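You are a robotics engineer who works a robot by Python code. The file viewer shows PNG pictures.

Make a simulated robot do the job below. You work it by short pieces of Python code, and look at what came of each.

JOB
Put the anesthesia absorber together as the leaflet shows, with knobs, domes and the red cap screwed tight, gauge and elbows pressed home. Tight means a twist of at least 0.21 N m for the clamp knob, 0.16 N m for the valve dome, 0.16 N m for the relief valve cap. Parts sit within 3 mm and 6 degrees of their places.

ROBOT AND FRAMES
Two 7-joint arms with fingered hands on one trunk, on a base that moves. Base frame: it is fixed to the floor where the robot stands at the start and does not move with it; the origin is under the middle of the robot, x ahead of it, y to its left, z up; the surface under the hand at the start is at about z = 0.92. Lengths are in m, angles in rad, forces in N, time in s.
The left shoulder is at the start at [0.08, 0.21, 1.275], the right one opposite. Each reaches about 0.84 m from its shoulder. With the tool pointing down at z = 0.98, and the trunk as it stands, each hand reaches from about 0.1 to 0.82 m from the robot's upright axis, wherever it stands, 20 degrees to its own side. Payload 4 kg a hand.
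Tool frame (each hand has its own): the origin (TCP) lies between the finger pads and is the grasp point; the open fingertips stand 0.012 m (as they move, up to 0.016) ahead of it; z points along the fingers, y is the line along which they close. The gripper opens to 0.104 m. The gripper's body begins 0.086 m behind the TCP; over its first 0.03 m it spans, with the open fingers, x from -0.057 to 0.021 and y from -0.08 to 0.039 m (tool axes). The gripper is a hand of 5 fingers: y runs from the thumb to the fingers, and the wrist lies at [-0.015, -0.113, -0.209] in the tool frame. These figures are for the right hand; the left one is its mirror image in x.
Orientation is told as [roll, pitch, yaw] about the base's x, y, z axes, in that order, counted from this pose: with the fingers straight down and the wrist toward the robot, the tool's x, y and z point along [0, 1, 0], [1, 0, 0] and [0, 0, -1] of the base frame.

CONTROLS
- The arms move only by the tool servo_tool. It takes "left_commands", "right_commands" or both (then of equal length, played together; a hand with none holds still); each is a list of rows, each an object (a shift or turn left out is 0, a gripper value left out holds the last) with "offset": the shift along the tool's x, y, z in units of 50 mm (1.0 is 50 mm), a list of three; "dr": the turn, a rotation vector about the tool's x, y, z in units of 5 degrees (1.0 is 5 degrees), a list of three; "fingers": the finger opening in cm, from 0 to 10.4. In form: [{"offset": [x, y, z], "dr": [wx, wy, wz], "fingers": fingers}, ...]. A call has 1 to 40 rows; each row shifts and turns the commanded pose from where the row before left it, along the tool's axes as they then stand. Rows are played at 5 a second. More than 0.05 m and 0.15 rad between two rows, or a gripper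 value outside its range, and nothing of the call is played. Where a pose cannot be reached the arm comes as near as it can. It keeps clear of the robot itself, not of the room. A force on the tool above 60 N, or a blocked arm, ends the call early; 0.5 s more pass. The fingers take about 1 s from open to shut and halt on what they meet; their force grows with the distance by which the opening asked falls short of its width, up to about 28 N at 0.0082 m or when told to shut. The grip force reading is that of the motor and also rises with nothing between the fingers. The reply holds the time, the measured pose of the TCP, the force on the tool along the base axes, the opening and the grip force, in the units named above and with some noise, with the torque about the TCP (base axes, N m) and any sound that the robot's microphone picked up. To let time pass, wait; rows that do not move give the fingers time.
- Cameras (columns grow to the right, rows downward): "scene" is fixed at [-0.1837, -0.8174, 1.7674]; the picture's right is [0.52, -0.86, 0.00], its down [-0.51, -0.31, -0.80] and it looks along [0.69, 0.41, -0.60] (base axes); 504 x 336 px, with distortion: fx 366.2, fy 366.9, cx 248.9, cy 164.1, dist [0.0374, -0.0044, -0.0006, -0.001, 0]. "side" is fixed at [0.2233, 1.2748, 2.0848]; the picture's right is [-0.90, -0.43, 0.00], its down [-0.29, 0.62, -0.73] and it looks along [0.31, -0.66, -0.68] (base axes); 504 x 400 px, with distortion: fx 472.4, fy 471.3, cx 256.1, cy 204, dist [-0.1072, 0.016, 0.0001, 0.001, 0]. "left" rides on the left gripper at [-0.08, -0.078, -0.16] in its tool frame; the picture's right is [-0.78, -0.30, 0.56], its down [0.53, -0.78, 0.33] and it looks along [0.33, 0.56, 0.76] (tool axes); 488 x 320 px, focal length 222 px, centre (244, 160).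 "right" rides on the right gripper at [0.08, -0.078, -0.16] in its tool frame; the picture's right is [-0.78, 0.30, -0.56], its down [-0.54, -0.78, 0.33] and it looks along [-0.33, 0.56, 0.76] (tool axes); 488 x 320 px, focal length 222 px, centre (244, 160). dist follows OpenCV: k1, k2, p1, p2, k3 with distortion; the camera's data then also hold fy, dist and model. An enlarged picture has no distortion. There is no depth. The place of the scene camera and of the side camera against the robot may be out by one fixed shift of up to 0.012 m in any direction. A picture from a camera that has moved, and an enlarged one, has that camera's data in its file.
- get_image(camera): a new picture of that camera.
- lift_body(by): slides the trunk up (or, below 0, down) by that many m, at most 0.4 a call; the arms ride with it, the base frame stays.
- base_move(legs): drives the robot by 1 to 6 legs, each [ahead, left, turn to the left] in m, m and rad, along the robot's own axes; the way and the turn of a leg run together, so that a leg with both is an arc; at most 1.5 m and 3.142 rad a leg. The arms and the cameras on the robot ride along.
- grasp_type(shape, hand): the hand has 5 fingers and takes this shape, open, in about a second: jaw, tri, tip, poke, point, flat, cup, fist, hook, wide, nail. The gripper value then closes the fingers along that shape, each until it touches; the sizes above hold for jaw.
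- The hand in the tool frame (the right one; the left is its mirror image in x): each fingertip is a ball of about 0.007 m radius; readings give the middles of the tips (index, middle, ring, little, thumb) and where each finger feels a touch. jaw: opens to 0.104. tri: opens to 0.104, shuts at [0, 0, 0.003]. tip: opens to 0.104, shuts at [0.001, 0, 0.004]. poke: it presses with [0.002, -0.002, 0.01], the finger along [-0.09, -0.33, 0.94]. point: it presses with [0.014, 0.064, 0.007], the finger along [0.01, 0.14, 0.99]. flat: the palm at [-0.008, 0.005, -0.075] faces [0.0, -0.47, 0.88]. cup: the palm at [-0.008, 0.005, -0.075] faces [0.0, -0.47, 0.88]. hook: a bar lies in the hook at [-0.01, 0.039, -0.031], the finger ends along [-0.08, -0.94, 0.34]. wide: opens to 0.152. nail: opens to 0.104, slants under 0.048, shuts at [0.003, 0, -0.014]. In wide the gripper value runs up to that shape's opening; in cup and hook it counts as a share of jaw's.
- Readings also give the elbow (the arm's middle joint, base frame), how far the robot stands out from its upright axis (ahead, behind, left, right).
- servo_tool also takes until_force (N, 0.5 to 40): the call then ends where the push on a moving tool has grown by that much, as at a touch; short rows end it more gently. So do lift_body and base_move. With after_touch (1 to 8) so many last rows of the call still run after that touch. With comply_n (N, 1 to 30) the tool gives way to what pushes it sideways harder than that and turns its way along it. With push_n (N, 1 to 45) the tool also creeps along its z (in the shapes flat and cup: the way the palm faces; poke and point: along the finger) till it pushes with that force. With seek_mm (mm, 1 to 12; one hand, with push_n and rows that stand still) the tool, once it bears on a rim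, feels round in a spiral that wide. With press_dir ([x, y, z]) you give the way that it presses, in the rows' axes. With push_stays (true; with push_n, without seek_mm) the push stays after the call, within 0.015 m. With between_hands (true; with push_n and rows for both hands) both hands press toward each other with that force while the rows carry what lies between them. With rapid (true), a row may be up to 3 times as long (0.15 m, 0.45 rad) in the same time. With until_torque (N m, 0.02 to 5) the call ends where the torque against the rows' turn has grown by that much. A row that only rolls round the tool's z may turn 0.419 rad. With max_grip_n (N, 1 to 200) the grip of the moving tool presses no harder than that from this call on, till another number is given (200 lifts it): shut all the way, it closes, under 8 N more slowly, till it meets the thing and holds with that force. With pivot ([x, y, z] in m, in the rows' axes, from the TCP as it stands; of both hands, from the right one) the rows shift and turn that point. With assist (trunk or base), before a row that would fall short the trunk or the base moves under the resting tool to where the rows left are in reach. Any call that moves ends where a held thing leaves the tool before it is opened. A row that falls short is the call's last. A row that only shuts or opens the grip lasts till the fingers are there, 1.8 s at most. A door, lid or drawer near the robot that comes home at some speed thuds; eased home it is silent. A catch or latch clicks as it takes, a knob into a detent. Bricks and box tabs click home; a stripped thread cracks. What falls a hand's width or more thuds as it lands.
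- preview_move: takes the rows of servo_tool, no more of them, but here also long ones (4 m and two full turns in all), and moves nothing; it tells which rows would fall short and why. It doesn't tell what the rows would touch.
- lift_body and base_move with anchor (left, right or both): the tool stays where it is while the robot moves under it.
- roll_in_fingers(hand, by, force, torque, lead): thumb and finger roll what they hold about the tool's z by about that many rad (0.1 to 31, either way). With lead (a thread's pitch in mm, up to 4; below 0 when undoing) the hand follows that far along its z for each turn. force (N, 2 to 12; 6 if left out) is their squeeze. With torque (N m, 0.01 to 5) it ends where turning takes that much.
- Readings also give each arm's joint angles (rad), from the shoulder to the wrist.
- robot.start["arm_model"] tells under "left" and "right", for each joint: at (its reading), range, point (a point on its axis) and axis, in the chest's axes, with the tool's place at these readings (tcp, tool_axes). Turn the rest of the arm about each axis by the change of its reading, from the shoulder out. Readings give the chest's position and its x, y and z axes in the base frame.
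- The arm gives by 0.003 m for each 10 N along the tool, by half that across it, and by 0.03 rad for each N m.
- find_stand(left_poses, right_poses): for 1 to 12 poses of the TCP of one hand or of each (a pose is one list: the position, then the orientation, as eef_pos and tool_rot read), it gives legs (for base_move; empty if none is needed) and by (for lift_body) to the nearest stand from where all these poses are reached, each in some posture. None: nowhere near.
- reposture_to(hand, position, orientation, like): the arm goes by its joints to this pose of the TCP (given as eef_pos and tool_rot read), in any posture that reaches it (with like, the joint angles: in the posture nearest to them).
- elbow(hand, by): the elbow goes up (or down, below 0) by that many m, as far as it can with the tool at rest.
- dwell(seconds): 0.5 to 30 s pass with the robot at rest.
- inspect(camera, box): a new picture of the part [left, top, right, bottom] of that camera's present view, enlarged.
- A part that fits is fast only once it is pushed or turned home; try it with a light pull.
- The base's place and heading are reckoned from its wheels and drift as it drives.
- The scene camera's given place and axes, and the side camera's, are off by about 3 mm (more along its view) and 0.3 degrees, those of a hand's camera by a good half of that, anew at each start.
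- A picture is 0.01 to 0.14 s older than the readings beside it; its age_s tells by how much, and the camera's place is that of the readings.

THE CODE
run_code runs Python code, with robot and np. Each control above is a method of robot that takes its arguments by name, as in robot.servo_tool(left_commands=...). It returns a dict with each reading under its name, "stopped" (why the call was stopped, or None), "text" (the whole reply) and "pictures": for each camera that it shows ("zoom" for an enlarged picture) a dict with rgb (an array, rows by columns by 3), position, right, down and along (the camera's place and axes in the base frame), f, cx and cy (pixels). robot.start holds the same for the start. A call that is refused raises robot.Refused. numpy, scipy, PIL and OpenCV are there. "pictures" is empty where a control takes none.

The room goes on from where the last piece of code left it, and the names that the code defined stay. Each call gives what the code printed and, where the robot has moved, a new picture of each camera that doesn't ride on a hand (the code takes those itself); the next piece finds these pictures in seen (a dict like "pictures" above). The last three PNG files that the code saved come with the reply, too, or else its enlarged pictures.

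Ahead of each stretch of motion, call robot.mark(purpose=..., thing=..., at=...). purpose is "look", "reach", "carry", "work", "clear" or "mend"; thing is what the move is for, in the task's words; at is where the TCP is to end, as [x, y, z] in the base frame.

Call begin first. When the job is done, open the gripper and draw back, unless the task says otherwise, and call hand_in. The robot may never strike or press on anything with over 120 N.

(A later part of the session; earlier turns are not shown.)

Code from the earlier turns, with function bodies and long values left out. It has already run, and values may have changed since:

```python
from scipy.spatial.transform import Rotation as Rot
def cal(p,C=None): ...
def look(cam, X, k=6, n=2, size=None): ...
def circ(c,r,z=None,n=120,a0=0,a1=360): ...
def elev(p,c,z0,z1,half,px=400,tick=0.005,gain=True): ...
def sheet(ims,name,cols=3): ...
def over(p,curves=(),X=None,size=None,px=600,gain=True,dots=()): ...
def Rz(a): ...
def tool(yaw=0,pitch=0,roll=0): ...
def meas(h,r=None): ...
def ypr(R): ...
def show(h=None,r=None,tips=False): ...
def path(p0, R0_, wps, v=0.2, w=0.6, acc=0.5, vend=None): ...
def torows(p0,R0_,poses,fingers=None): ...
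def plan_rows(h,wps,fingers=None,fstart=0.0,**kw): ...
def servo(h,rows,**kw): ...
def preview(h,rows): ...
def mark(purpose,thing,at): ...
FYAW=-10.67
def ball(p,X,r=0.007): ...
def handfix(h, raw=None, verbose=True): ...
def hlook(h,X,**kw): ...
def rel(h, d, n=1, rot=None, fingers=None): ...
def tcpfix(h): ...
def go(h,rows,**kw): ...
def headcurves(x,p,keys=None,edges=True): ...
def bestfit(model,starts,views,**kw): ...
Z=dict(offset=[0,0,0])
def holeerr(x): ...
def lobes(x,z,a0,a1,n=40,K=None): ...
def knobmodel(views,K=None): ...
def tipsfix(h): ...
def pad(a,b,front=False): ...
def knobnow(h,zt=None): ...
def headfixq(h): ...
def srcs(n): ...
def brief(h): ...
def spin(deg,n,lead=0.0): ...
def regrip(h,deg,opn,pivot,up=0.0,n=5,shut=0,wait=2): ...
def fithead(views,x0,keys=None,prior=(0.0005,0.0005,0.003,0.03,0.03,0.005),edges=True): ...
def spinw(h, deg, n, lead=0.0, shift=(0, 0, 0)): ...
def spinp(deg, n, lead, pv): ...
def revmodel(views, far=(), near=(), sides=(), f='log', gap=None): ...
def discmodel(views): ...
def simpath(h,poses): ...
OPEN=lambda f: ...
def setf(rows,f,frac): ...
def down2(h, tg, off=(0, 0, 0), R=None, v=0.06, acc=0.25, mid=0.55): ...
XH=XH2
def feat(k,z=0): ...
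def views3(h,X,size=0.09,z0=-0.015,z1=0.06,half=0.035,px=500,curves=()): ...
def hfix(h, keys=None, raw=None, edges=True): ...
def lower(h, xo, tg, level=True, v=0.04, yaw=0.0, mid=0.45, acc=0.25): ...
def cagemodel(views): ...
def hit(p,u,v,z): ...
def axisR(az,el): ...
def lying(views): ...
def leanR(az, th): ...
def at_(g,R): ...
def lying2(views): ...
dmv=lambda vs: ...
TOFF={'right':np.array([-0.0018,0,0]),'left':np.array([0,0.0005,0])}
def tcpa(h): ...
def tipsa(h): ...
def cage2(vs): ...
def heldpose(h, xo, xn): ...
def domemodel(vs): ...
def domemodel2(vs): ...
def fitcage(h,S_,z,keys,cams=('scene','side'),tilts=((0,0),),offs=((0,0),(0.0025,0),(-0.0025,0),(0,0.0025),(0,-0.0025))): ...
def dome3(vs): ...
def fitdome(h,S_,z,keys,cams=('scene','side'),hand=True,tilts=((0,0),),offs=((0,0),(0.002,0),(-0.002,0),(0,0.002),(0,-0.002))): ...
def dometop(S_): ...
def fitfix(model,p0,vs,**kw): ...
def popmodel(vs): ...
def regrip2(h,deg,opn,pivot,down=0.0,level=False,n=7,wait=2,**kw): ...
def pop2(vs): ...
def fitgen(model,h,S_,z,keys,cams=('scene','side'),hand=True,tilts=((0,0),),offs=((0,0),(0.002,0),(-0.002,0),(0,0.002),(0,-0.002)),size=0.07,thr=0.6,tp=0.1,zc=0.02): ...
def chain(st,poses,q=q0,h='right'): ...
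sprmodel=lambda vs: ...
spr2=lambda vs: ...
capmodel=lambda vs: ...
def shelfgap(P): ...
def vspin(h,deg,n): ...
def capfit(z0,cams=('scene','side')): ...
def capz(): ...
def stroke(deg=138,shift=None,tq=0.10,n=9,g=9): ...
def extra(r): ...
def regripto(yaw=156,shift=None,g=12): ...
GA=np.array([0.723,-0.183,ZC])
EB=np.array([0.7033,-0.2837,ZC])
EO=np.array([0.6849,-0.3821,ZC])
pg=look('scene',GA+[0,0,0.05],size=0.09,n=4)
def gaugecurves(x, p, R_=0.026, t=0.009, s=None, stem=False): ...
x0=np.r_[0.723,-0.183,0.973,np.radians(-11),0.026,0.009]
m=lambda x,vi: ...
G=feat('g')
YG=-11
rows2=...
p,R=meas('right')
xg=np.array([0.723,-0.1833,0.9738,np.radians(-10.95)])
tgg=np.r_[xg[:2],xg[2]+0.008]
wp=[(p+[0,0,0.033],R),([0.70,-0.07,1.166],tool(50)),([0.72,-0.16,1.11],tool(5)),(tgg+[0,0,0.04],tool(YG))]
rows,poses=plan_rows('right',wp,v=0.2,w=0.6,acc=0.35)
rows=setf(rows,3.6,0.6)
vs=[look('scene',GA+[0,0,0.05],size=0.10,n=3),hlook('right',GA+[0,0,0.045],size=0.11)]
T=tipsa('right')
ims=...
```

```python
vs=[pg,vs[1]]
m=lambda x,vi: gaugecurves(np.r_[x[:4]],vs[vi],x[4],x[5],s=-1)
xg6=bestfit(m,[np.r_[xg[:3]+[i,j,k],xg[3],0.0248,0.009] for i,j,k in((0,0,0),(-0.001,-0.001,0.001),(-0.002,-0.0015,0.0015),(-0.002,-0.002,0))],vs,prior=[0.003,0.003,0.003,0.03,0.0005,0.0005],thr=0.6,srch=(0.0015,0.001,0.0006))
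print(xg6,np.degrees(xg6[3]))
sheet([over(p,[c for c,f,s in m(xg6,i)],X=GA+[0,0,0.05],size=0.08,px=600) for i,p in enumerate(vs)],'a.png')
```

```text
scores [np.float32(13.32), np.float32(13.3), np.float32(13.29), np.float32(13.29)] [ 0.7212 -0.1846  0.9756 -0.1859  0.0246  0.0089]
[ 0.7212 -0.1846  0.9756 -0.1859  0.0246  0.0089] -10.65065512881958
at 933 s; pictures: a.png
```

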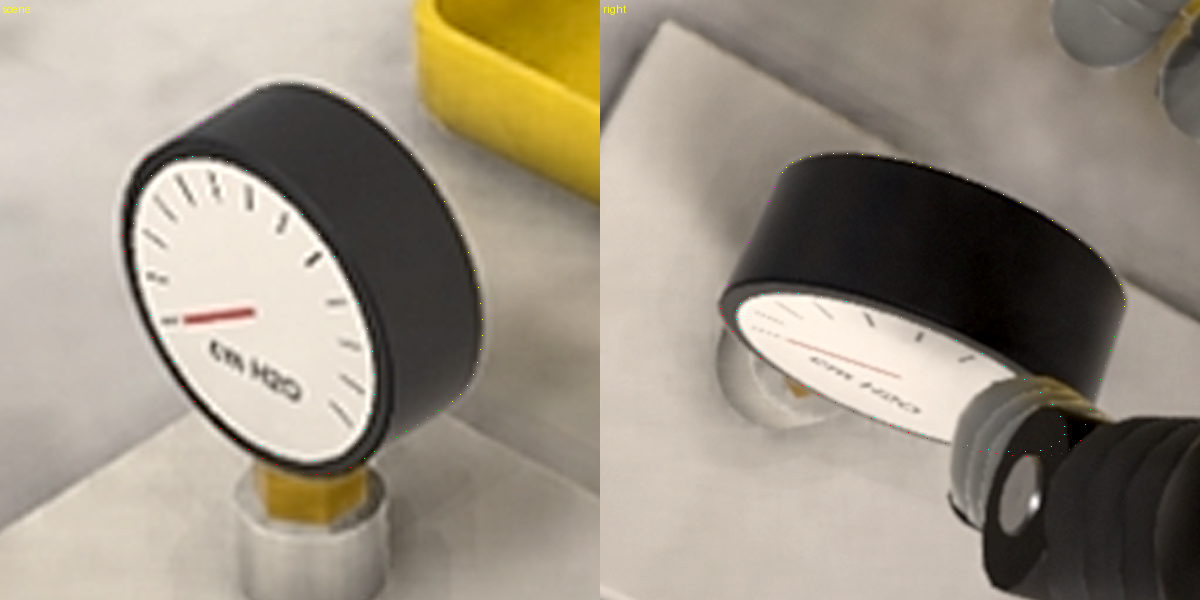

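```python
RG,TG=0.0246,0.0089
xg=xg6[:4];YG=-10.65
tgg=xg[:3]+[0,0,0.0062]
rows=down2('right',tgg,off=tcpfix('right')[1]@TOFF['right'],v=0.07,R=tool(YG))
rows=setf(rows,2.8,0.6)
r=go('right',rows+[Z]);brief('right')
ph=handfix('right');T=tipsa('right');print(tcpa('right')[0]-tgg,T[[0,1,4]])
pz=hlook('right',GA+[0,0,0.055],size=0.09)
m1=lambda x,vi: gaugecurves(x,pz,RG,TG,s=-1)
xh=bestfit(m1,[xg],[pz],prior=[0.002,0.002,0.001,0.02],thr=0.6,srch=(0.0015,0.001,0.0006));print((xh-xg)*1000)
sheet([over(pz,[c for c,f,s in m1(xh,0)]+[ball(pz,T[0],0.0065),ball(pz,T[1],0.0065),ball(pz,T[4],0.007)],X=GA+[0,0,0.055],size=0.08,px=600)],'a.png')
```

```text
right [ 0.7214 -0.1864  0.9814] [-10.9  -0.1  -0.3] F [0.0, 0.2, -0.4] T [-0.02, -0.01, -0.02] w 0.026 g 0.0 t 935.1 | None []
right n 39 map-minus-seen mm [0.02 1.11] mad [0.18 0.46] at [ 0.84 -0.07]
right cam shift mm [ 0.47  2.01 -0.98] rot mrad [ 0.84 -0.27 -6.33] res 0.28
[-0.0002 -0.0017 -0.0014] [[ 0.7432 -0.1817  0.9768]
 [ 0.7398 -0.1994  0.9773]
 [ 0.6998 -0.1824  0.9774]]
scores [np.float32(9.56)] [ 0.7213 -0.185   0.9741 -0.2341]
[  0.125   -0.3657  -1.4541 -48.2204]
at 935 s; pictures: scene, side, a.png
```

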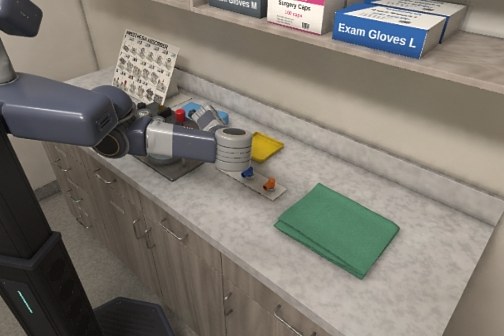

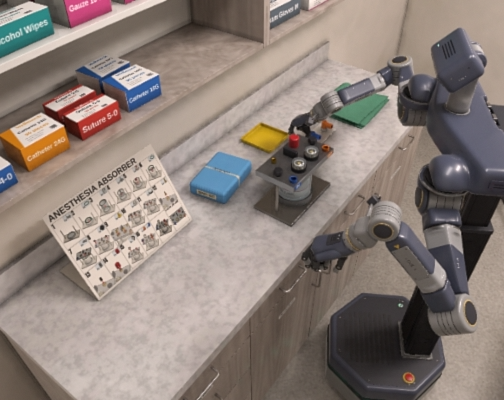

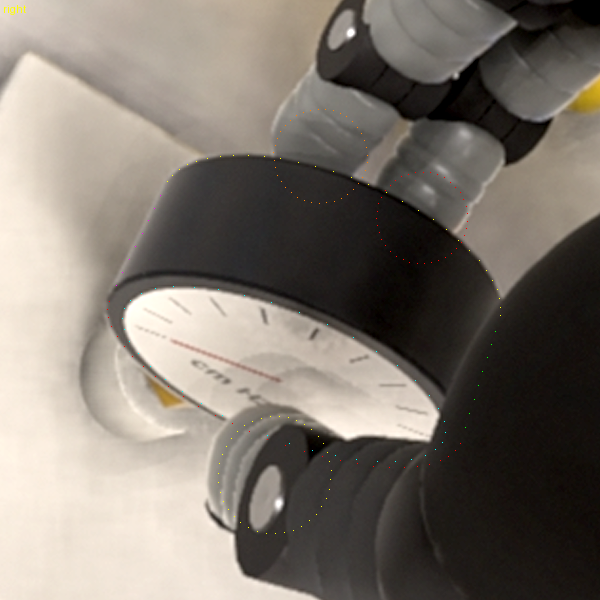

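```python
r=servo('right',rel('right',[0.0002,0.0011,0],1)+[OPEN(0),Z],max_grip_n=18);show('right',tips=True)
pa=hlook('right',GA+[0,0,0.055],size=0.09)
mark('carry','gauge',G+[0,0,0.057])
r=servo('right',rel('right',[0,0,0.024],6),until_force=8);show('right',tips=True)
pb=hlook('right',GA+[0,0,0.07],size=0.11)
ps=look('scene',GA+[0,0,0.04],size=0.11)
sheet([over(pa,[],X=GA+[0,0,0.055],size=0.08,px=480),over(pb,[],X=GA+[0,0,0.075],size=0.09,px=480),over(ps,[],X=GA+[0,0,0.04],size=0.1,px=480)],'a.png')
```

```text
right p [ 0.7212 -0.1834  0.9823] ypr [-10.94  -0.11  -0.34] F [-0.2, 0.3, 0.2] T [0.03, 0.0, 0.03] w 0.011 g 18.2 elb [ 0.417 -0.401  1.259] q [ 1.46  1.5  -1.84  1.91  0.78 -1.05  1.25]
   tips [[8.7, 12.1, 4.3], [-9.4, 13.3, 3.7], [-24.7, -7.2, -57.6], [-36.4, -7.5, -64.7], [-0.7, -15.2, 3.1]]
t 936.7 chest z 1.2737 ['left_mean force: [0.03, -0.35, 0.37]', 'right_mean force: [0.26, 0.22, 0.37]', 'right_touch: [[0.0082, 0.0062, 0.0038], [-0.0094, 0.0078, 0.0022], -, -, [-0.0012, -0.0104, 0.0029]]', "right joints allow a turn about the tool's z of: [2.094, -0.524]"]
right p [ 0.7202 -0.1843  1.0068] ypr [-10.94  -0.11  -0.34] F [0.2, -0.4, -1.3] T [0.02, 0.01, 0.0] w 0.0108 g 17.8 elb [ 0.414 -0.402  1.279] q [ 1.46  1.54 -1.81  1.93  0.83 -1.07  1.23]
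   tips [[8.9, 11.2, 4.5], [-7.9, 12.7, 2.7], [-24.7, -5.1, -64.7], [-36.6, -5.1, -70.0], [-0.7, -15.2, 3.1]]
t 938.3 chest z 1.2819 ['right_touch: [[0.0097, 0.0067, 0.0042], [-0.0087, 0.0082, 0.003], -, -, [-0.0002, -0.0098, 0.0039]]', "right joints allow a turn about the tool's z of: [2.094, -3.665]"]
at 938 s; pictures: scene, side, a.png
```

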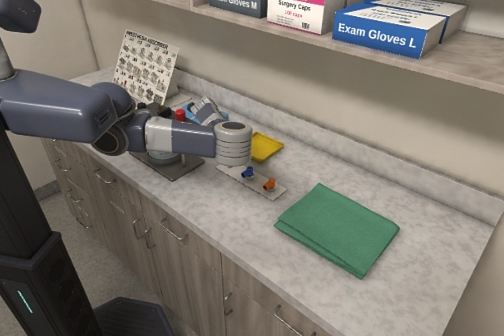

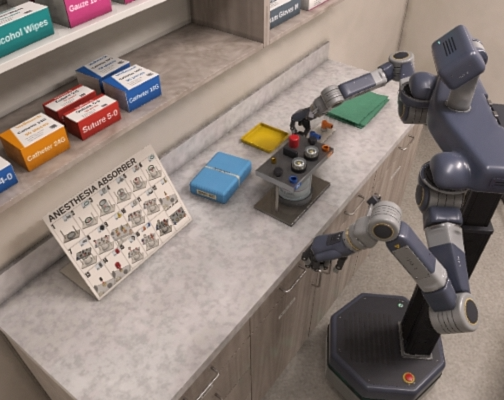

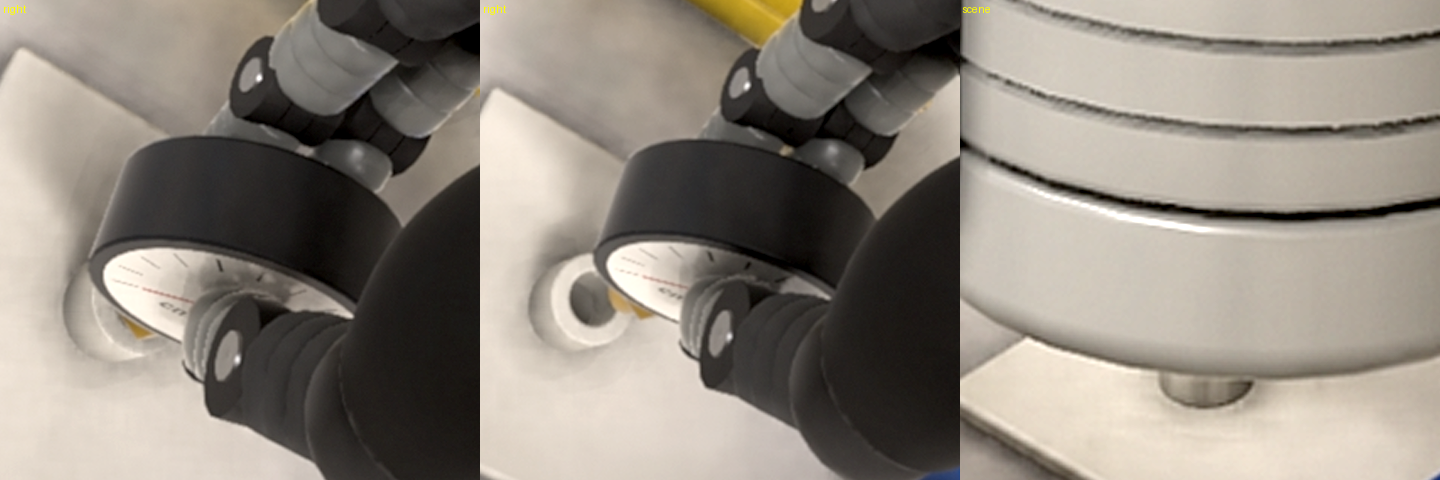

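```python
p,R=meas('right')
hv=np.array([G[0]+0.0003,G[1]-0.0003,1.172])
Rg=tool(-10.83)
rows,poses=plan_rows('right',[(p+[0.004,0,0.06],Rg),([0.74,-0.135,1.165],Rg),([0.742,-0.02,1.195],Rg),([0.715,0.09,1.192],Rg),(hv,Rg)],v=0.18,acc=0.35)
print(len(rows))
r=go('right',rows+[Z]);show('right',tips=True)
V,ims=views3('right',G+[0,0,0.025],size=0.13,z0=-0.03,z1=0.08,half=0.05)
sheet(ims,'a.png')
```

```text
16
right p [0.7065 0.1143 1.1721] ypr [-10.71  -0.11   0.23] F [0.6, 0.4, -1.1] T [-0.03, 0.03, -0.01] w 0.0108 g 18.1 elb [ 0.598 -0.179  1.332] q [ 0.45  1.77 -1.38  1.62  1.12 -1.8   1.58]
   tips [[8.9, 11.2, 4.5], [-7.9, 12.7, 2.7], [-24.9, -5.4, -66.3], [-36.6, -5.1, -70.0], [-0.1, -14.0, 2.9]]
t 941.9 chest z 1.2767 ['right_touch: [[0.0088, 0.0073, 0.004], [-0.008, 0.0082, 0.0032], -, -, [0.0, -0.0104, 0.0024]]', "right joints allow a turn about the tool's z of: [0.873, -2.967]"]
at 942 s; pictures: scene, side, a.png
```

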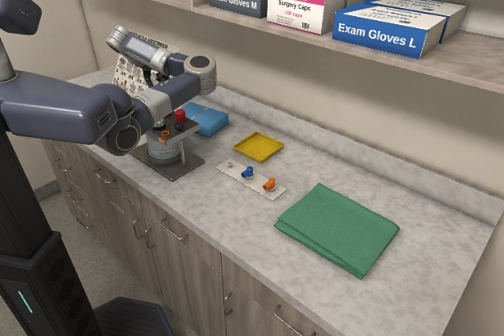

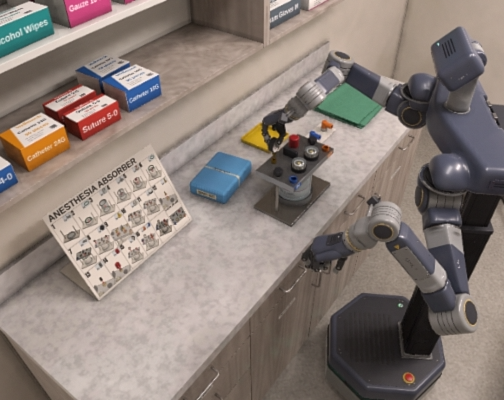

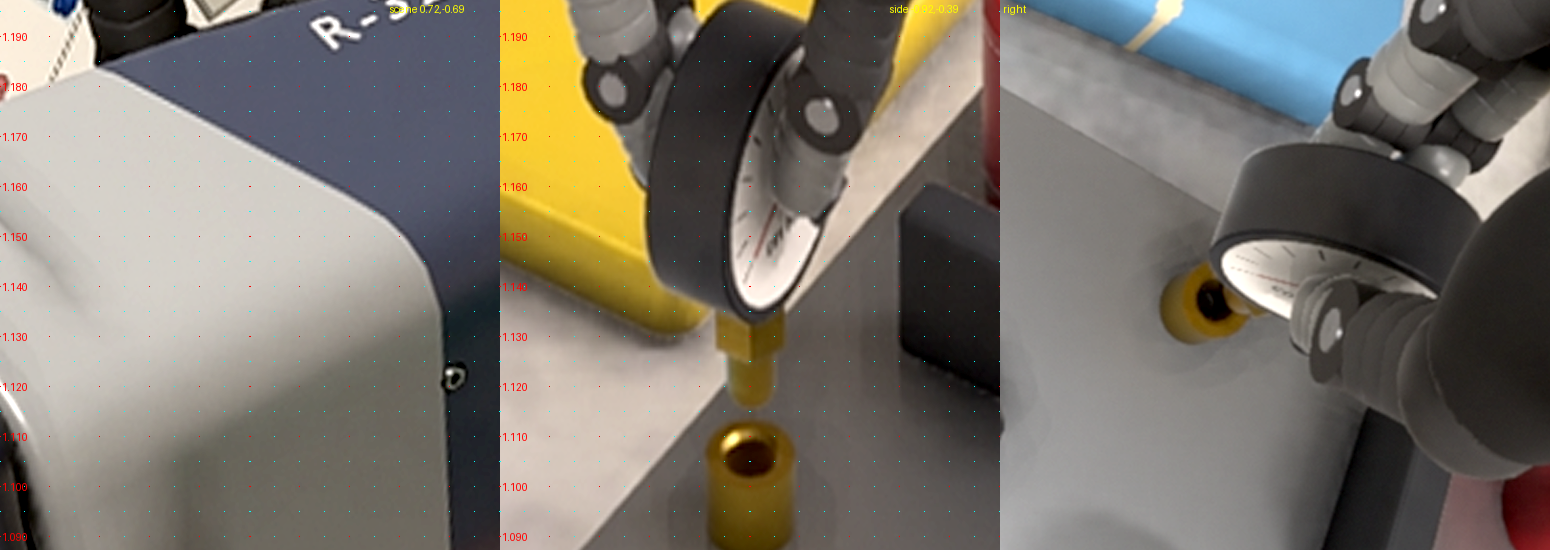

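```python
LS=0.0475
def gmodel(vs,rs=0.0045):
    def m(x,vi):
        # x: stem tip xyz, tilt rx, ry, yaw, stem length
        Rm=Rot.from_rotvec([x[3],x[4],0]).as_matrix();c=np.asarray(x[:3])+Rm@[0,0,x[6]]
        out=gaugecurves(np.r_[c,x[5],x[3],x[4]],vs[vi],RG,TG,s=-1)
        out+=revmodel(vs,near=[(rs-0.0005,0.0002)],sides=[(rs,0.002,0.008)],f='yellow')(x[:5],vi)
        return out
    return m
def gfit(z0,keys=('g','in','hL'),offs=((0,0),(0,0.002),(0,-0.002))):
    V=[look('side',G+[0,0,z0+0.025],size=0.11,n=4)];hfix('right',list(keys));V.append(hlook('right',G+[0,0,z0+0.02],size=0.1,n=3))
    cm=gmodel(V)
    x=bestfit(cm,[np.r_[G+[i,j,z0+k],0,0,np.radians(-10.8),LS] for i,j in offs for k in(-0.001,0.001)],V,prior=[0.002,0.002,0.003,0.03,0.03,0.03,0.001],thr=0.6,srch=(0.0015,0.001,0.0006))
    print('tip-seat mm',(x[:3]-G)*1000,'tilt',np.degrees(x[3:5]),'yaw',np.degrees(x[5]),'L',x[6])
    sheet([over(p,[c for c,f,s in cm(x,i)]+[cu for cu,f,s in headcurves(XH,p,keys=['g'],edges=False)],X=G+[0,0,z0+0.022],size=0.085,px=700) for i,p in enumerate(V)],'a.png');return x,V
x,V=gfit(0.026)
```

```text
right head fix mm [ 1.06  1.71 -1.22] mrad [-2.6  -0.91 -5.62]
scores [np.float32(10.17), np.float32(10.13), np.float32(10.13), np.float32(10.12), np.float32(9.55), np.float32(8.7)] [ 0.7044  0.1144  1.1203  0.0097  0.022  -0.1404  0.0463]
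tip-seat mm [-1.0009  1.1864 27.9438] tilt [0.5572 1.2621] yaw -8.045711934686326 L 0.046323903139590096
at 942 s; pictures: a.png
```

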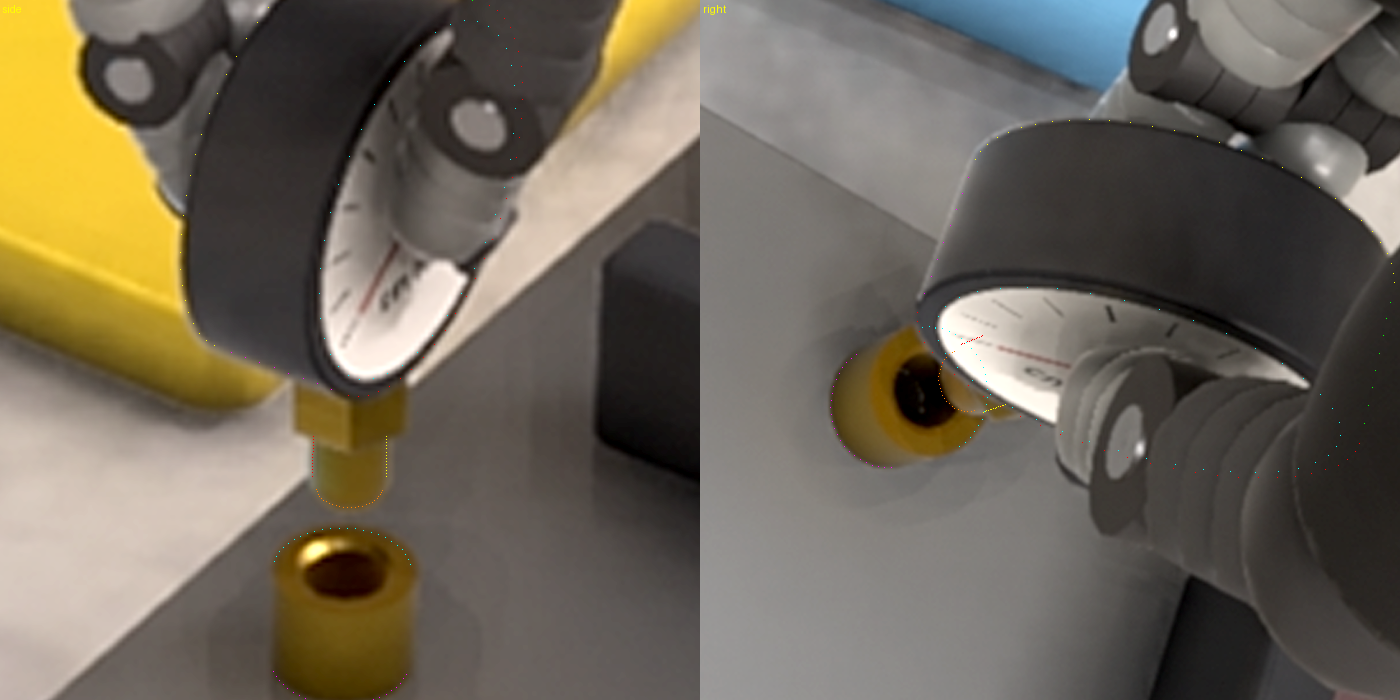

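```python
LS=0.0465
rows=lower('right',x[:5],G+[0,0,0.0160],level=True,v=0.03,yaw=-2.4)
r=go('right',rows+[Z,Z]);brief('right')
x,V=gfit(0.016,keys=('g','in','hL'))
```

```text
right [0.7052 0.1124 1.1604] [-13.1  -1.2  -0.2] F [1.1, 0.3, -0.8] T [-0.05, 0.0, 0.01] w 0.0108 g 18.3 t 943.1 | None []
right head fix mm [ 1.51  2.08 -1.  ] mrad [-1.02 -0.9  -1.59]
scores [np.float32(9.74), np.float32(9.55), np.float32(9.51), np.float32(9.49), np.float32(9.33), np.float32(8.58)] [ 0.7058  0.1128  1.1083  0.011   0.0037 -0.175   0.0457]
tip-seat mm [ 0.4481 -0.3704 15.9528] tilt [0.6275 0.2114] yaw -10.028520638216685 L 0.04565838036507285
at 944 s; pictures: scene, side, a.png
```

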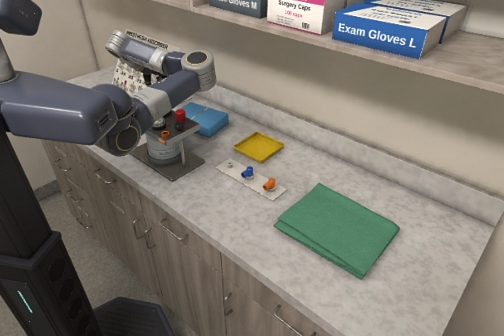

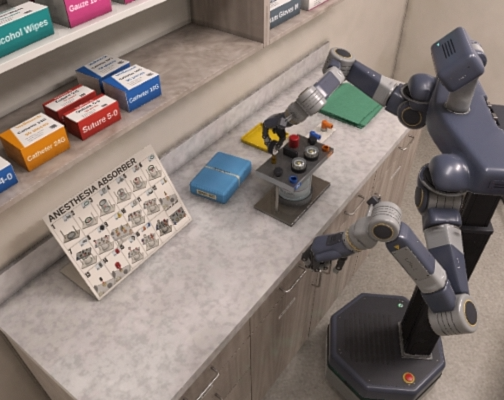

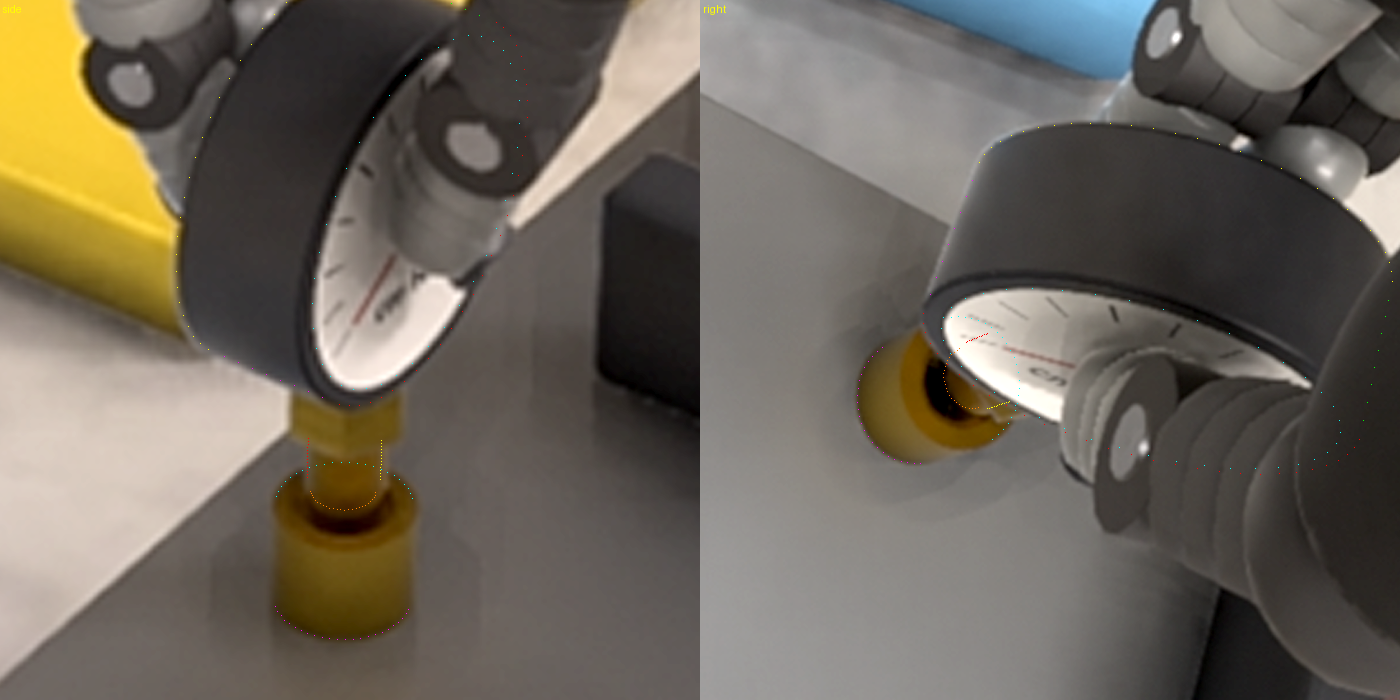

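```python
z0=meas('right')[0][2]
rows=rel('right',[-0.0002,0.0003,-0.001],1)+rel('right',[0,0,-0.013],7)
r=servo('right',rows,until_force=5.0);brief('right');print(extra(r),(z0-meas('right')[0][2])*1000)
def gview():
    V=[look('side',G+[0,0,0.03],size=0.09,n=3),look('scene',G+[0,0,0.03],size=0.09,n=2)]
    ph=look('right',G+[0,0,0.02],size=0.09)
    sheet([elev(V[0],G,G[2]-0.005,G[2]+0.055,0.03,px=600),over(ph,[],X=G+[0,0,0.025],size=0.07,px=600)],'a.png')
gview()
```

```text
right [0.7055 0.1133 1.1482] [-12.9  -1.4  -0.1] F [-1.6, -0.2, 4.8] T [0.0, 0.0, 0.02] w 0.0109 g 18.1 t 945.6 | None ['heard: snap']
['heard: snap'] 12.199999999999989
at 946 s; pictures: scene, side, a.png
```

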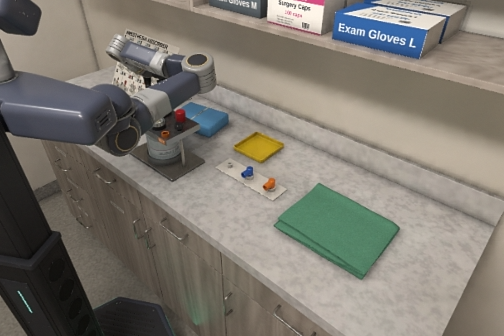

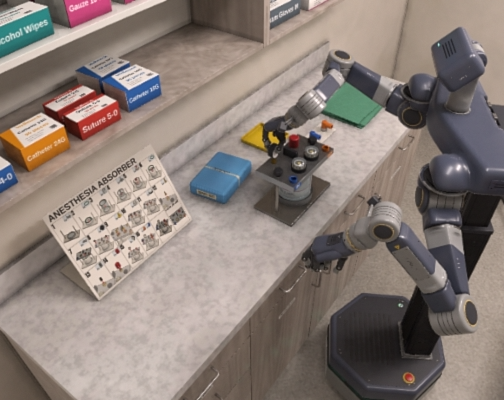

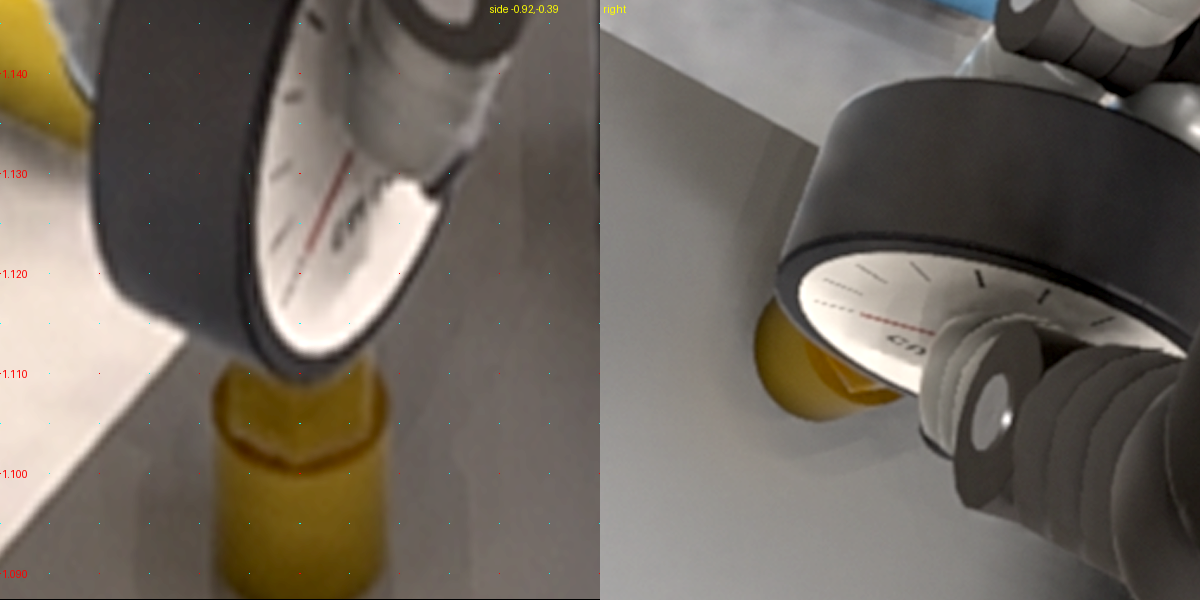

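```python
mark('work','gauge',G+[0,0,0.055])
r=servo('right',rel('right',[0,0,-0.002],2)+[Z,Z]);brief('right');print(extra(r),r.get('right_mean force'))
fz=r['right_mean force'][2]
r=servo('right',rel('right',[0,0,0.0036],3)+[Z,Z]);brief('right');print(extra(r),r.get('right_mean force'))
gview()
```

```text
right [0.7056 0.1133 1.1479] [-12.9  -1.4   0.1] F [-1.6, -0.1, 7.5] T [0.02, 0.03, -0.04] w 0.0107 g 17.6 t 946.5 | None []
[] [-1.52, 0.14, 7.51]
right [0.7056 0.1134 1.1483] [-13.   -1.3  -0.2] F [-1.4, -0.9, 3.1] T [0.02, 0.02, 0.01] w 0.0105 g 18.6 t 947.8 | None []
[] [-0.94, -0.12, 1.7]
at 948 s; pictures: scene, side, a.png
```

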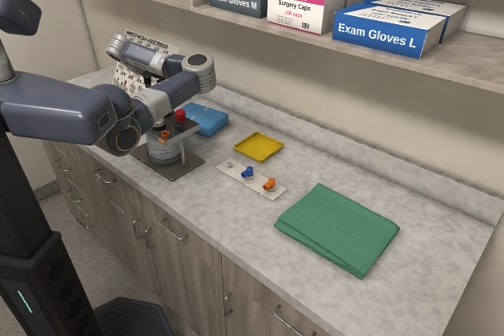

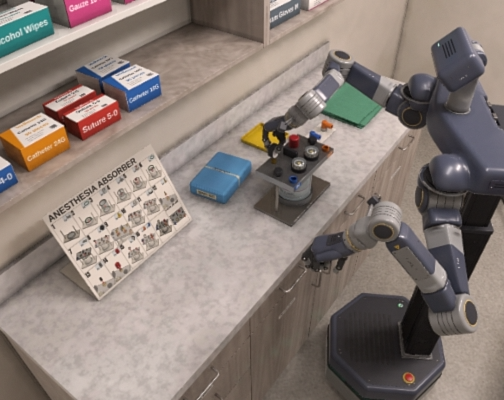

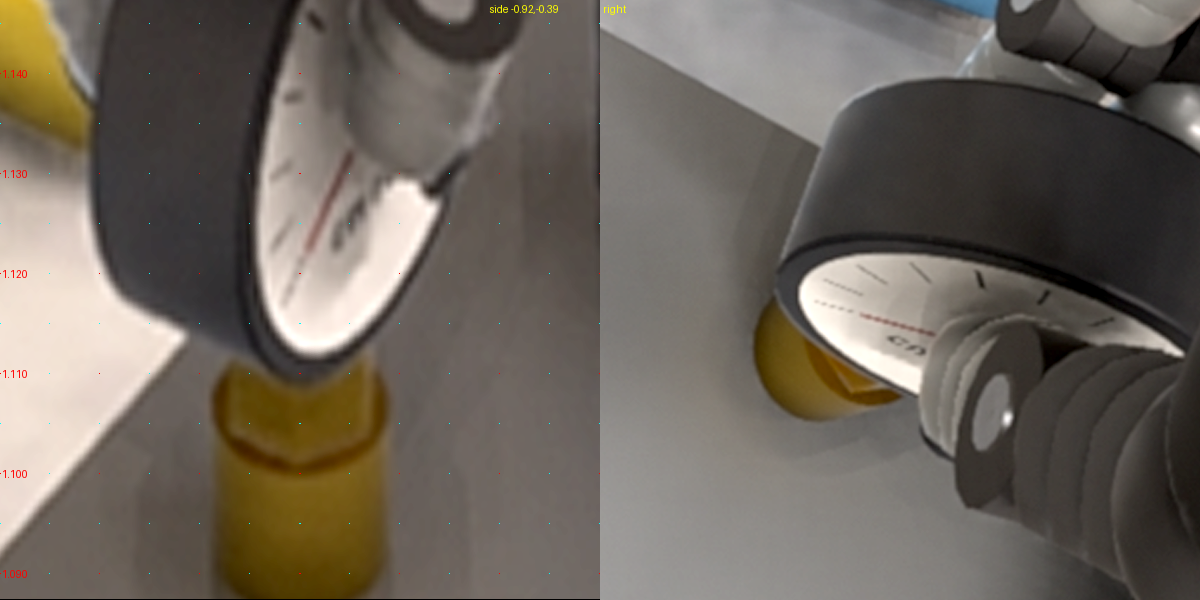

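```python
r=servo('right',rel('right',[0,0,0.003],3)+[Z,Z]);brief('right');print(extra(r),r.get('right_mean force'))
gview()
```

```text
right [0.705  0.1141 1.1478] [-12.8  -1.3  -0.2] F [-1.5, 0.9, -3.7] T [0.04, 0.0, 0.04] w 0.0098 g 17.8 t 948.9 | None []
[] [-0.63, 0.33, -3.29]
at 949 s; pictures: scene, side, a.png
```

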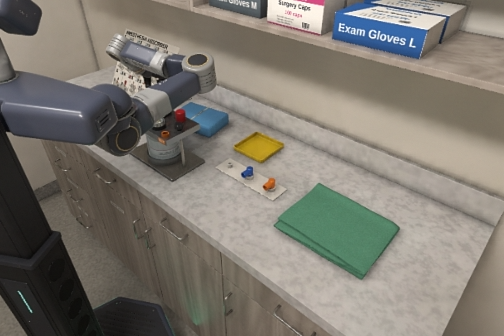

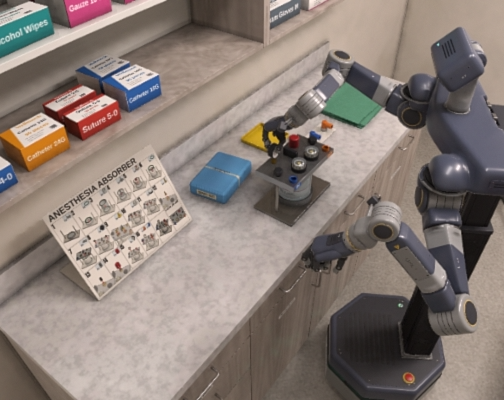

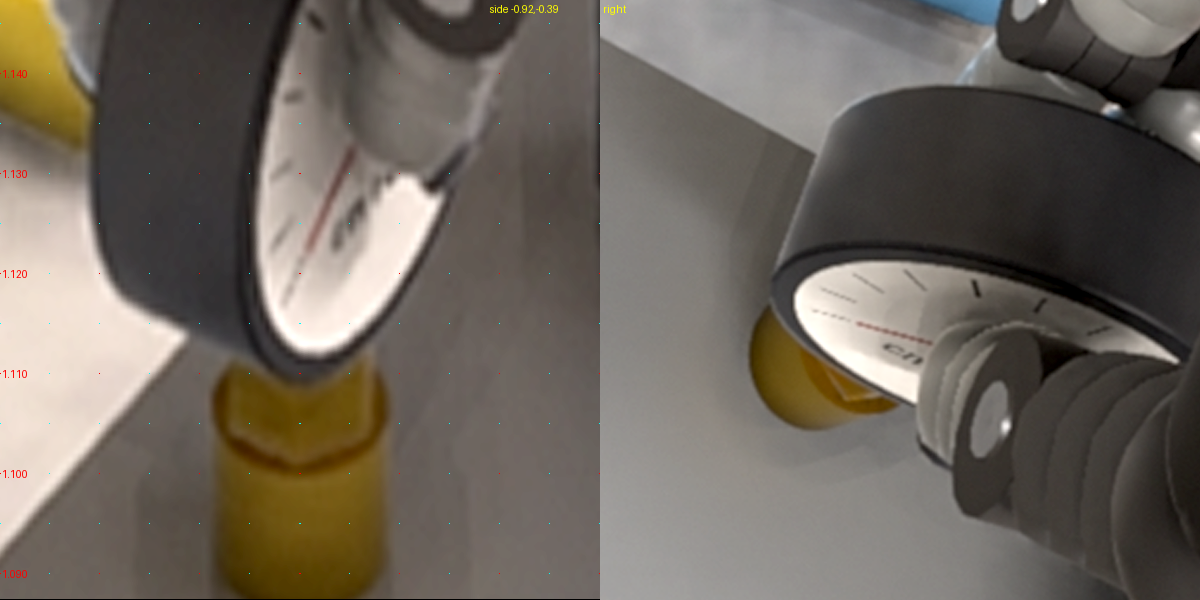

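```python
def elbcurves(x,p,f,d):
    # x: origin (top centre of the body), tilt rx, ry, yaw ; d: Rb, zs (spout below top), Rs, L, hb (body height)
    Rb,zs,Rs,L,hb=d
    Rm=Rot.from_rotvec([x[3],x[4],0]).as_matrix()@Rz(np.degrees(x[5]));o=np.asarray(x[:3]);out=[]
    c=Rm.T@(cal(p)['position']-o);W=lambda P:np.asarray(P)@Rm.T+o
    a=np.degrees(np.arctan2(c[1],c[0]))
    out.append((W(circ([0,0,0],Rb-0.003,n=20,a0=a+120,a1=a+240)),f,0))
    b=np.arccos(Rb/np.hypot(c[0],c[1]))
    for s in(-1,1):
        an=np.radians(a)+s*b
        if np.cos(an)>-0.1: out.append((W(np.c_[np.full(14,Rb*np.cos(an)),np.full(14,Rb*np.sin(an)),np.linspace(-0.005,-hb+0.002,14)]),f,0))
        else: out.append((W(np.c_[np.full(14,Rb*np.cos(an)),np.full(14,Rb*np.sin(an)),np.linspace(-0.0035,-0.005,14)]),f,0))
    c2=c-[0,0,-zs];a2=np.arctan2(c2[2],c2[1]);b2=np.arccos(Rs/np.hypot(c2[1],c2[2]))
    for s in(-1,1):
        an=a2+s*b2;out.append((W(np.c_[np.linspace(-0.016,-L+0.002,14),np.full(14,Rs*np.cos(an)),np.full(14,-zs+Rs*np.sin(an))]),f,0))
    an=np.linspace(a2+b2,a2+2*np.pi-b2,24);out.append((W(np.c_[np.full(24,-L),Rs*np.cos(an),-zs+Rs*np.sin(an)]),f,0))
    an=np.linspace(0,2*np.pi,30);out.append((W(np.c_[np.full(30,-L),0.008*np.cos(an),-zs+0.008*np.sin(an)]),'log',0))
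    return out
VE={}
for nm,X,f in(('o',EO,'yellow'),('b',EB,'blue')):
    VE[nm]=[look(cam,X+[-0.01,0,0.035],size=0.08,n=4) for cam in('scene','side')]
V=VE['o']
m=lambda x,vi: elbcurves(np.r_[x[:3],0,0,x[3]],V[vi],'yellow',np.r_[x[4:8],0.032])
xo=bestfit(m,[np.r_[EO[:2],z,np.radians(-11),0.012,zs,0.011,L] for z in(0.970,0.971) for zs in(0.015,0.017) for L in(0.034,0.036)],V,prior=[0.002,0.002,0.002,0.05,0.001,0.002,0.001,0.003],thr=0.6,srch=(0.0015,0.001,0.0006))
DE=np.r_[xo[4:8],0.032];print(xo,np.degrees(xo[3]))
ims=[over(p,[c for c,f,s in m(xo,i)],X=EO+[-0.01,0,0.035],size=0.07,px=450) for i,p in enumerate(V)]
V=VE['b']
m=lambda x,vi: elbcurves(np.r_[x[:3],0,0,x[3]],V[vi],'blue',DE)
xb=bestfit(m,[np.r_[EB[:2],xo[2],np.radians(y)] for y in(-11,-8,-14)],V,prior=[0.002,0.002,0.001,0.05],thr=0.6,srch=(0.0015,0.001,0.0006));print(xb,np.degrees(xb[3]))
ims+=[over(p,[c for c,f,s in m(xb,i)],X=EB+[-0.01,0,0.035],size=0.07,px=450) for i,p in enumerate(V)]
sheet(ims,'a.png',cols=2)
```

```text
scores [np.float32(14.96), np.float32(14.56), np.float32(14.56), np.float32(14.4), np.float32(14.38), np.float32(11.86), np.float32(11.46), np.float32(11.4)] [ 0.6835 -0.3818  0.9718 -0.1845  0.0116  0.014   0.0105  0.036 ]
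[ 0.6835 -0.3818  0.9718 -0.1845  0.0116  0.014   0.0105  0.036 ] -10.569919186065793
scores [np.float32(14.18), np.float32(14.18), np.float32(14.17)] [ 0.702  -0.2834  0.9717 -0.1881]
[ 0.702  -0.2834  0.9717 -0.1881] -10.77822700458286
at 949 s; pictures: a.png
```

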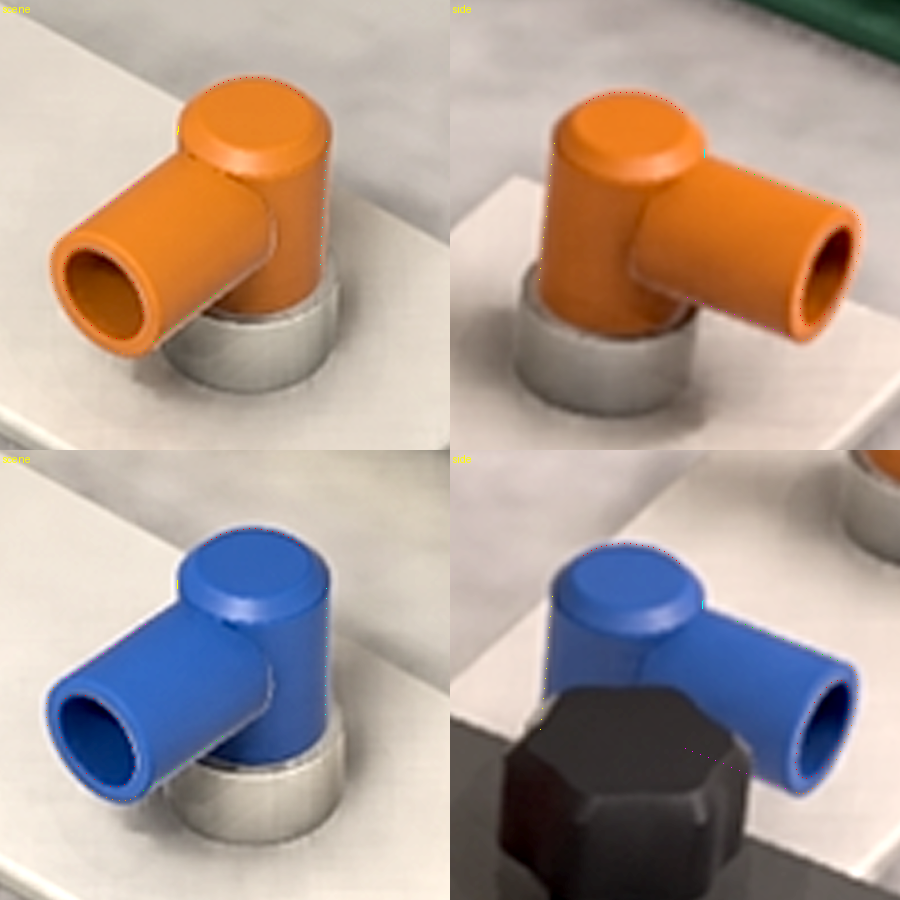

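```python
mark('clear','gauge',[0.705,0.113,1.19])
r=servo('right',[OPEN(3.4),Z]);brief('right')
p,R=meas('right');YE=79.3
def egrip(x): return x[:3]+Rz(np.degrees(x[3]))@[-0.008,0,-0.0105]
tge=egrip(xb)
wp=[(p+[0,0,0.036],R),([0.70,0.06,1.197],tool(0)),([0.695,-0.12,1.17],tool(45)),(tge+[0,0.012,0.085],tool(YE-2)),(tge+[0,0,0.034],tool(YE))]
rows,poses=plan_rows('right',wp,v=0.22,w=0.6,acc=0.35)
sp=simpath('right',poses);print(len(rows),min(shelfgap(P[5]) for ok,q,P in sp))
for (p_,R_) in poses: print(np.round(p_,3),np.round(ypr(R_)[0]),end='; ')
mark('reach','blue elbow',tge)
r=go('right',rows+[Z]);show('right',tips=True)
ph=handfix('right')
vs=[look(cam,EB+[0,0,0.05],size=0.12,n=2) for cam in('scene','side')]+[hlook('right',EB+[0,0,0.04],size=0.11)]
T=tipsa('right');print(tcpa('right')[0])
xb6=np.r_[xb[:3],0,0,xb[3]]
ims=[over(p,[c for c,f,s in elbcurves(xb6,p,'blue',DE)]+[ball(p,T[0],0.0065),ball(p,T[1],0.0065),ball(p,T[4],0.007)],X=EB+[-0.008,0,0.055],size=0.10,px=500) for p in vs]
sheet(ims,'a.png')
```

```text
right [0.7048 0.1136 1.1499] [-13.   -1.4  -0.2] F [-0.7, -0.9, -0.1] T [0.01, 0.01, 0.01] w 0.0344 g 0.1 t 950.7 | None []
20 0.11173050943580447
[0.705 0.114 1.159] -13.0; [0.705 0.114 1.181] -13.0; [0.703 0.095 1.194] -8.0; [0.7   0.068 1.197] -2.0; [0.699 0.04  1.197] 5.0; [0.698 0.014 1.195] 12.0; [ 0.697 -0.012  1.192] 18.0; [ 0.696 -0.038  1.188] 25.0; [ 0.696 -0.065  1.183] 32.0; [ 0.695 -0.092  1.177] 38.0; [ 0.695 -0.12   1.17 ] 45.0; [ 0.695 -0.15   1.159] 52.0; [ 0.695 -0.179  1.143] 58.0; [ 0.694 -0.21   1.121] 65.0; [ 0.694 -0.24   1.092] 72.0; [ 0.694 -0.262  1.061] 76.0; [ 0.694 -0.274  1.035] 78.0; [ 0.694 -0.279  1.014] 79.0; [ 0.694 -0.281  1.001] 79.0; [ 0.694 -0.282  0.995] 79.0; right p [ 0.6947 -0.2845  0.9963] ypr [79.07  0.    0.23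] F [0.2, 0.0, 0.7] T [0.02, 0.0, 0.03] w 0.0344 g 0.0 elb [ 0.397 -0.381  1.144] q [ 1.51  1.14 -1.17  1.2   1.66 -1.67 -1.41]
   tips [[8.4, 24.0, 4.0], [-7.3, 23.9, 3.2], [-25.6, -7.3, -56.1], [-37.6, -7.4, -62.5], [0.6, -25.3, 2.6]]
t 955.8 chest z 1.2752 ["right joints allow a turn about the tool's z of: [2.618, -1.745]"]
right n 156 map-minus-seen mm [-0.26 -2.43] mad [0.25 0.4 ] at [0.77 0.05]
right cam shift mm [ 0.12 -1.11 -0.36] rot mrad [-0.5   0.01 -0.06] res 0.21
[ 0.6966 -0.286   0.9959]
at 956 s; pictures: scene, side, a.png
```

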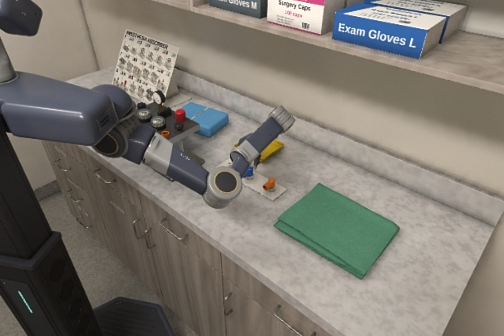

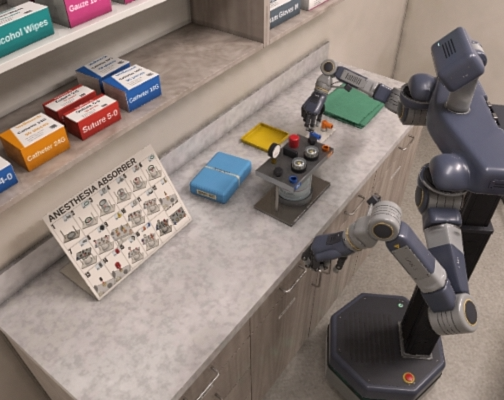

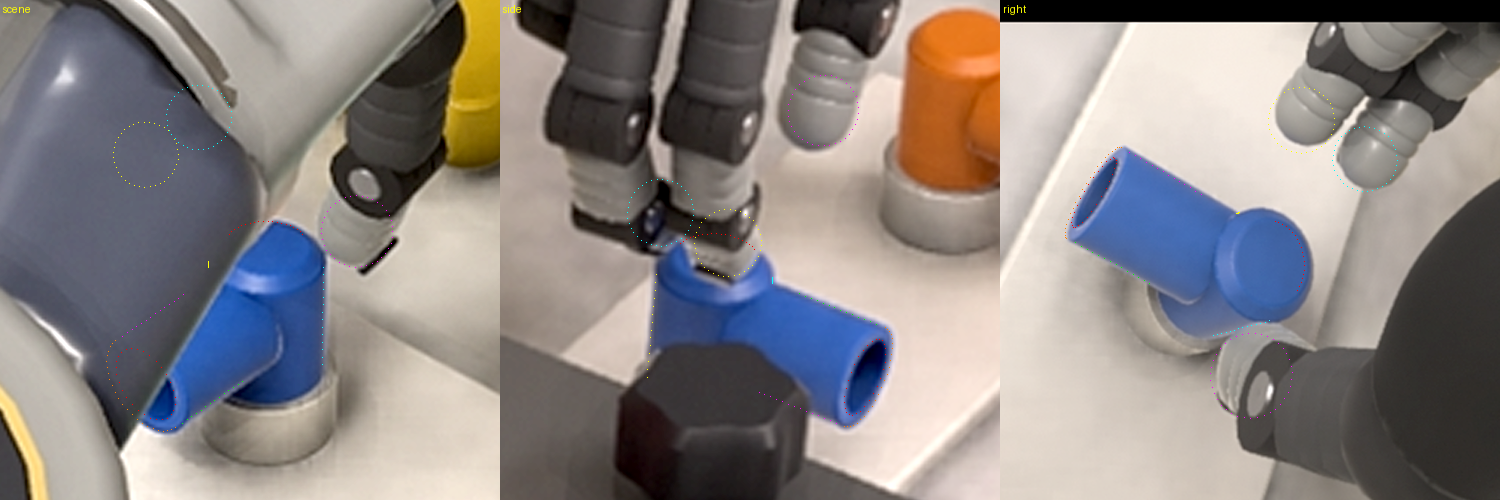

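```python
pz=vs[2]
m1=lambda x,vi: elbcurves(np.r_[x[:3],0,0,xb[3]],pz,'blue',DE)
xh=bestfit(m1,[xb[:3]],[pz],prior=[0.002,0.002,0.0003],thr=0.6,srch=(0.0015,0.001,0.0006));print((xh-xb[:3])*1000)
rows=down2('right',tge+[0,0.0003,0],off=tcpfix('right')[1]@TOFF['right'],v=0.07,R=tool(YE))
r=go('right',rows+[Z]);brief('right')
ph=handfix('right')
vs=[look(cam,EB+[0,0,0.04],size=0.1,n=2) for cam in('scene','side')]+[hlook('right',EB+[0,0,0.04],size=0.1)]
T=tipsa('right');print((tcpa('right')[0]-tge)*1000)
ims=[over(p,[c for c,f,s in elbcurves(xb6,p,'blue',DE)]+[ball(p,T[0],0.0065),ball(p,T[1],0.0065),ball(p,T[4],0.007)],X=EB+[-0.008,0,0.04],size=0.08,px=500) for p in vs]
sheet(ims,'a.png')
```

```text
scores [np.float32(14.12)] [ 0.7016 -0.2841  0.9744]
[-0.4221 -0.7095  2.7762]
right [ 0.6928 -0.2787  0.9603] [79.4  0.3 -0.2] F [0.4, 0.6, -0.1] T [0.02, -0.02, 0.0] w 0.0344 g 0.0 t 957.3 | None []
right n 132 map-minus-seen mm [-1.72 -1.96] mad [0.27 0.28] at [ 0.76 -0.  ]
right cam shift mm [-1.63 -2.32  0.39] rot mrad [-0.14  0.61  0.25] res 0.25
[-1.3224  0.5565 -0.5214]
at 957 s; pictures: scene, side, a.png
```

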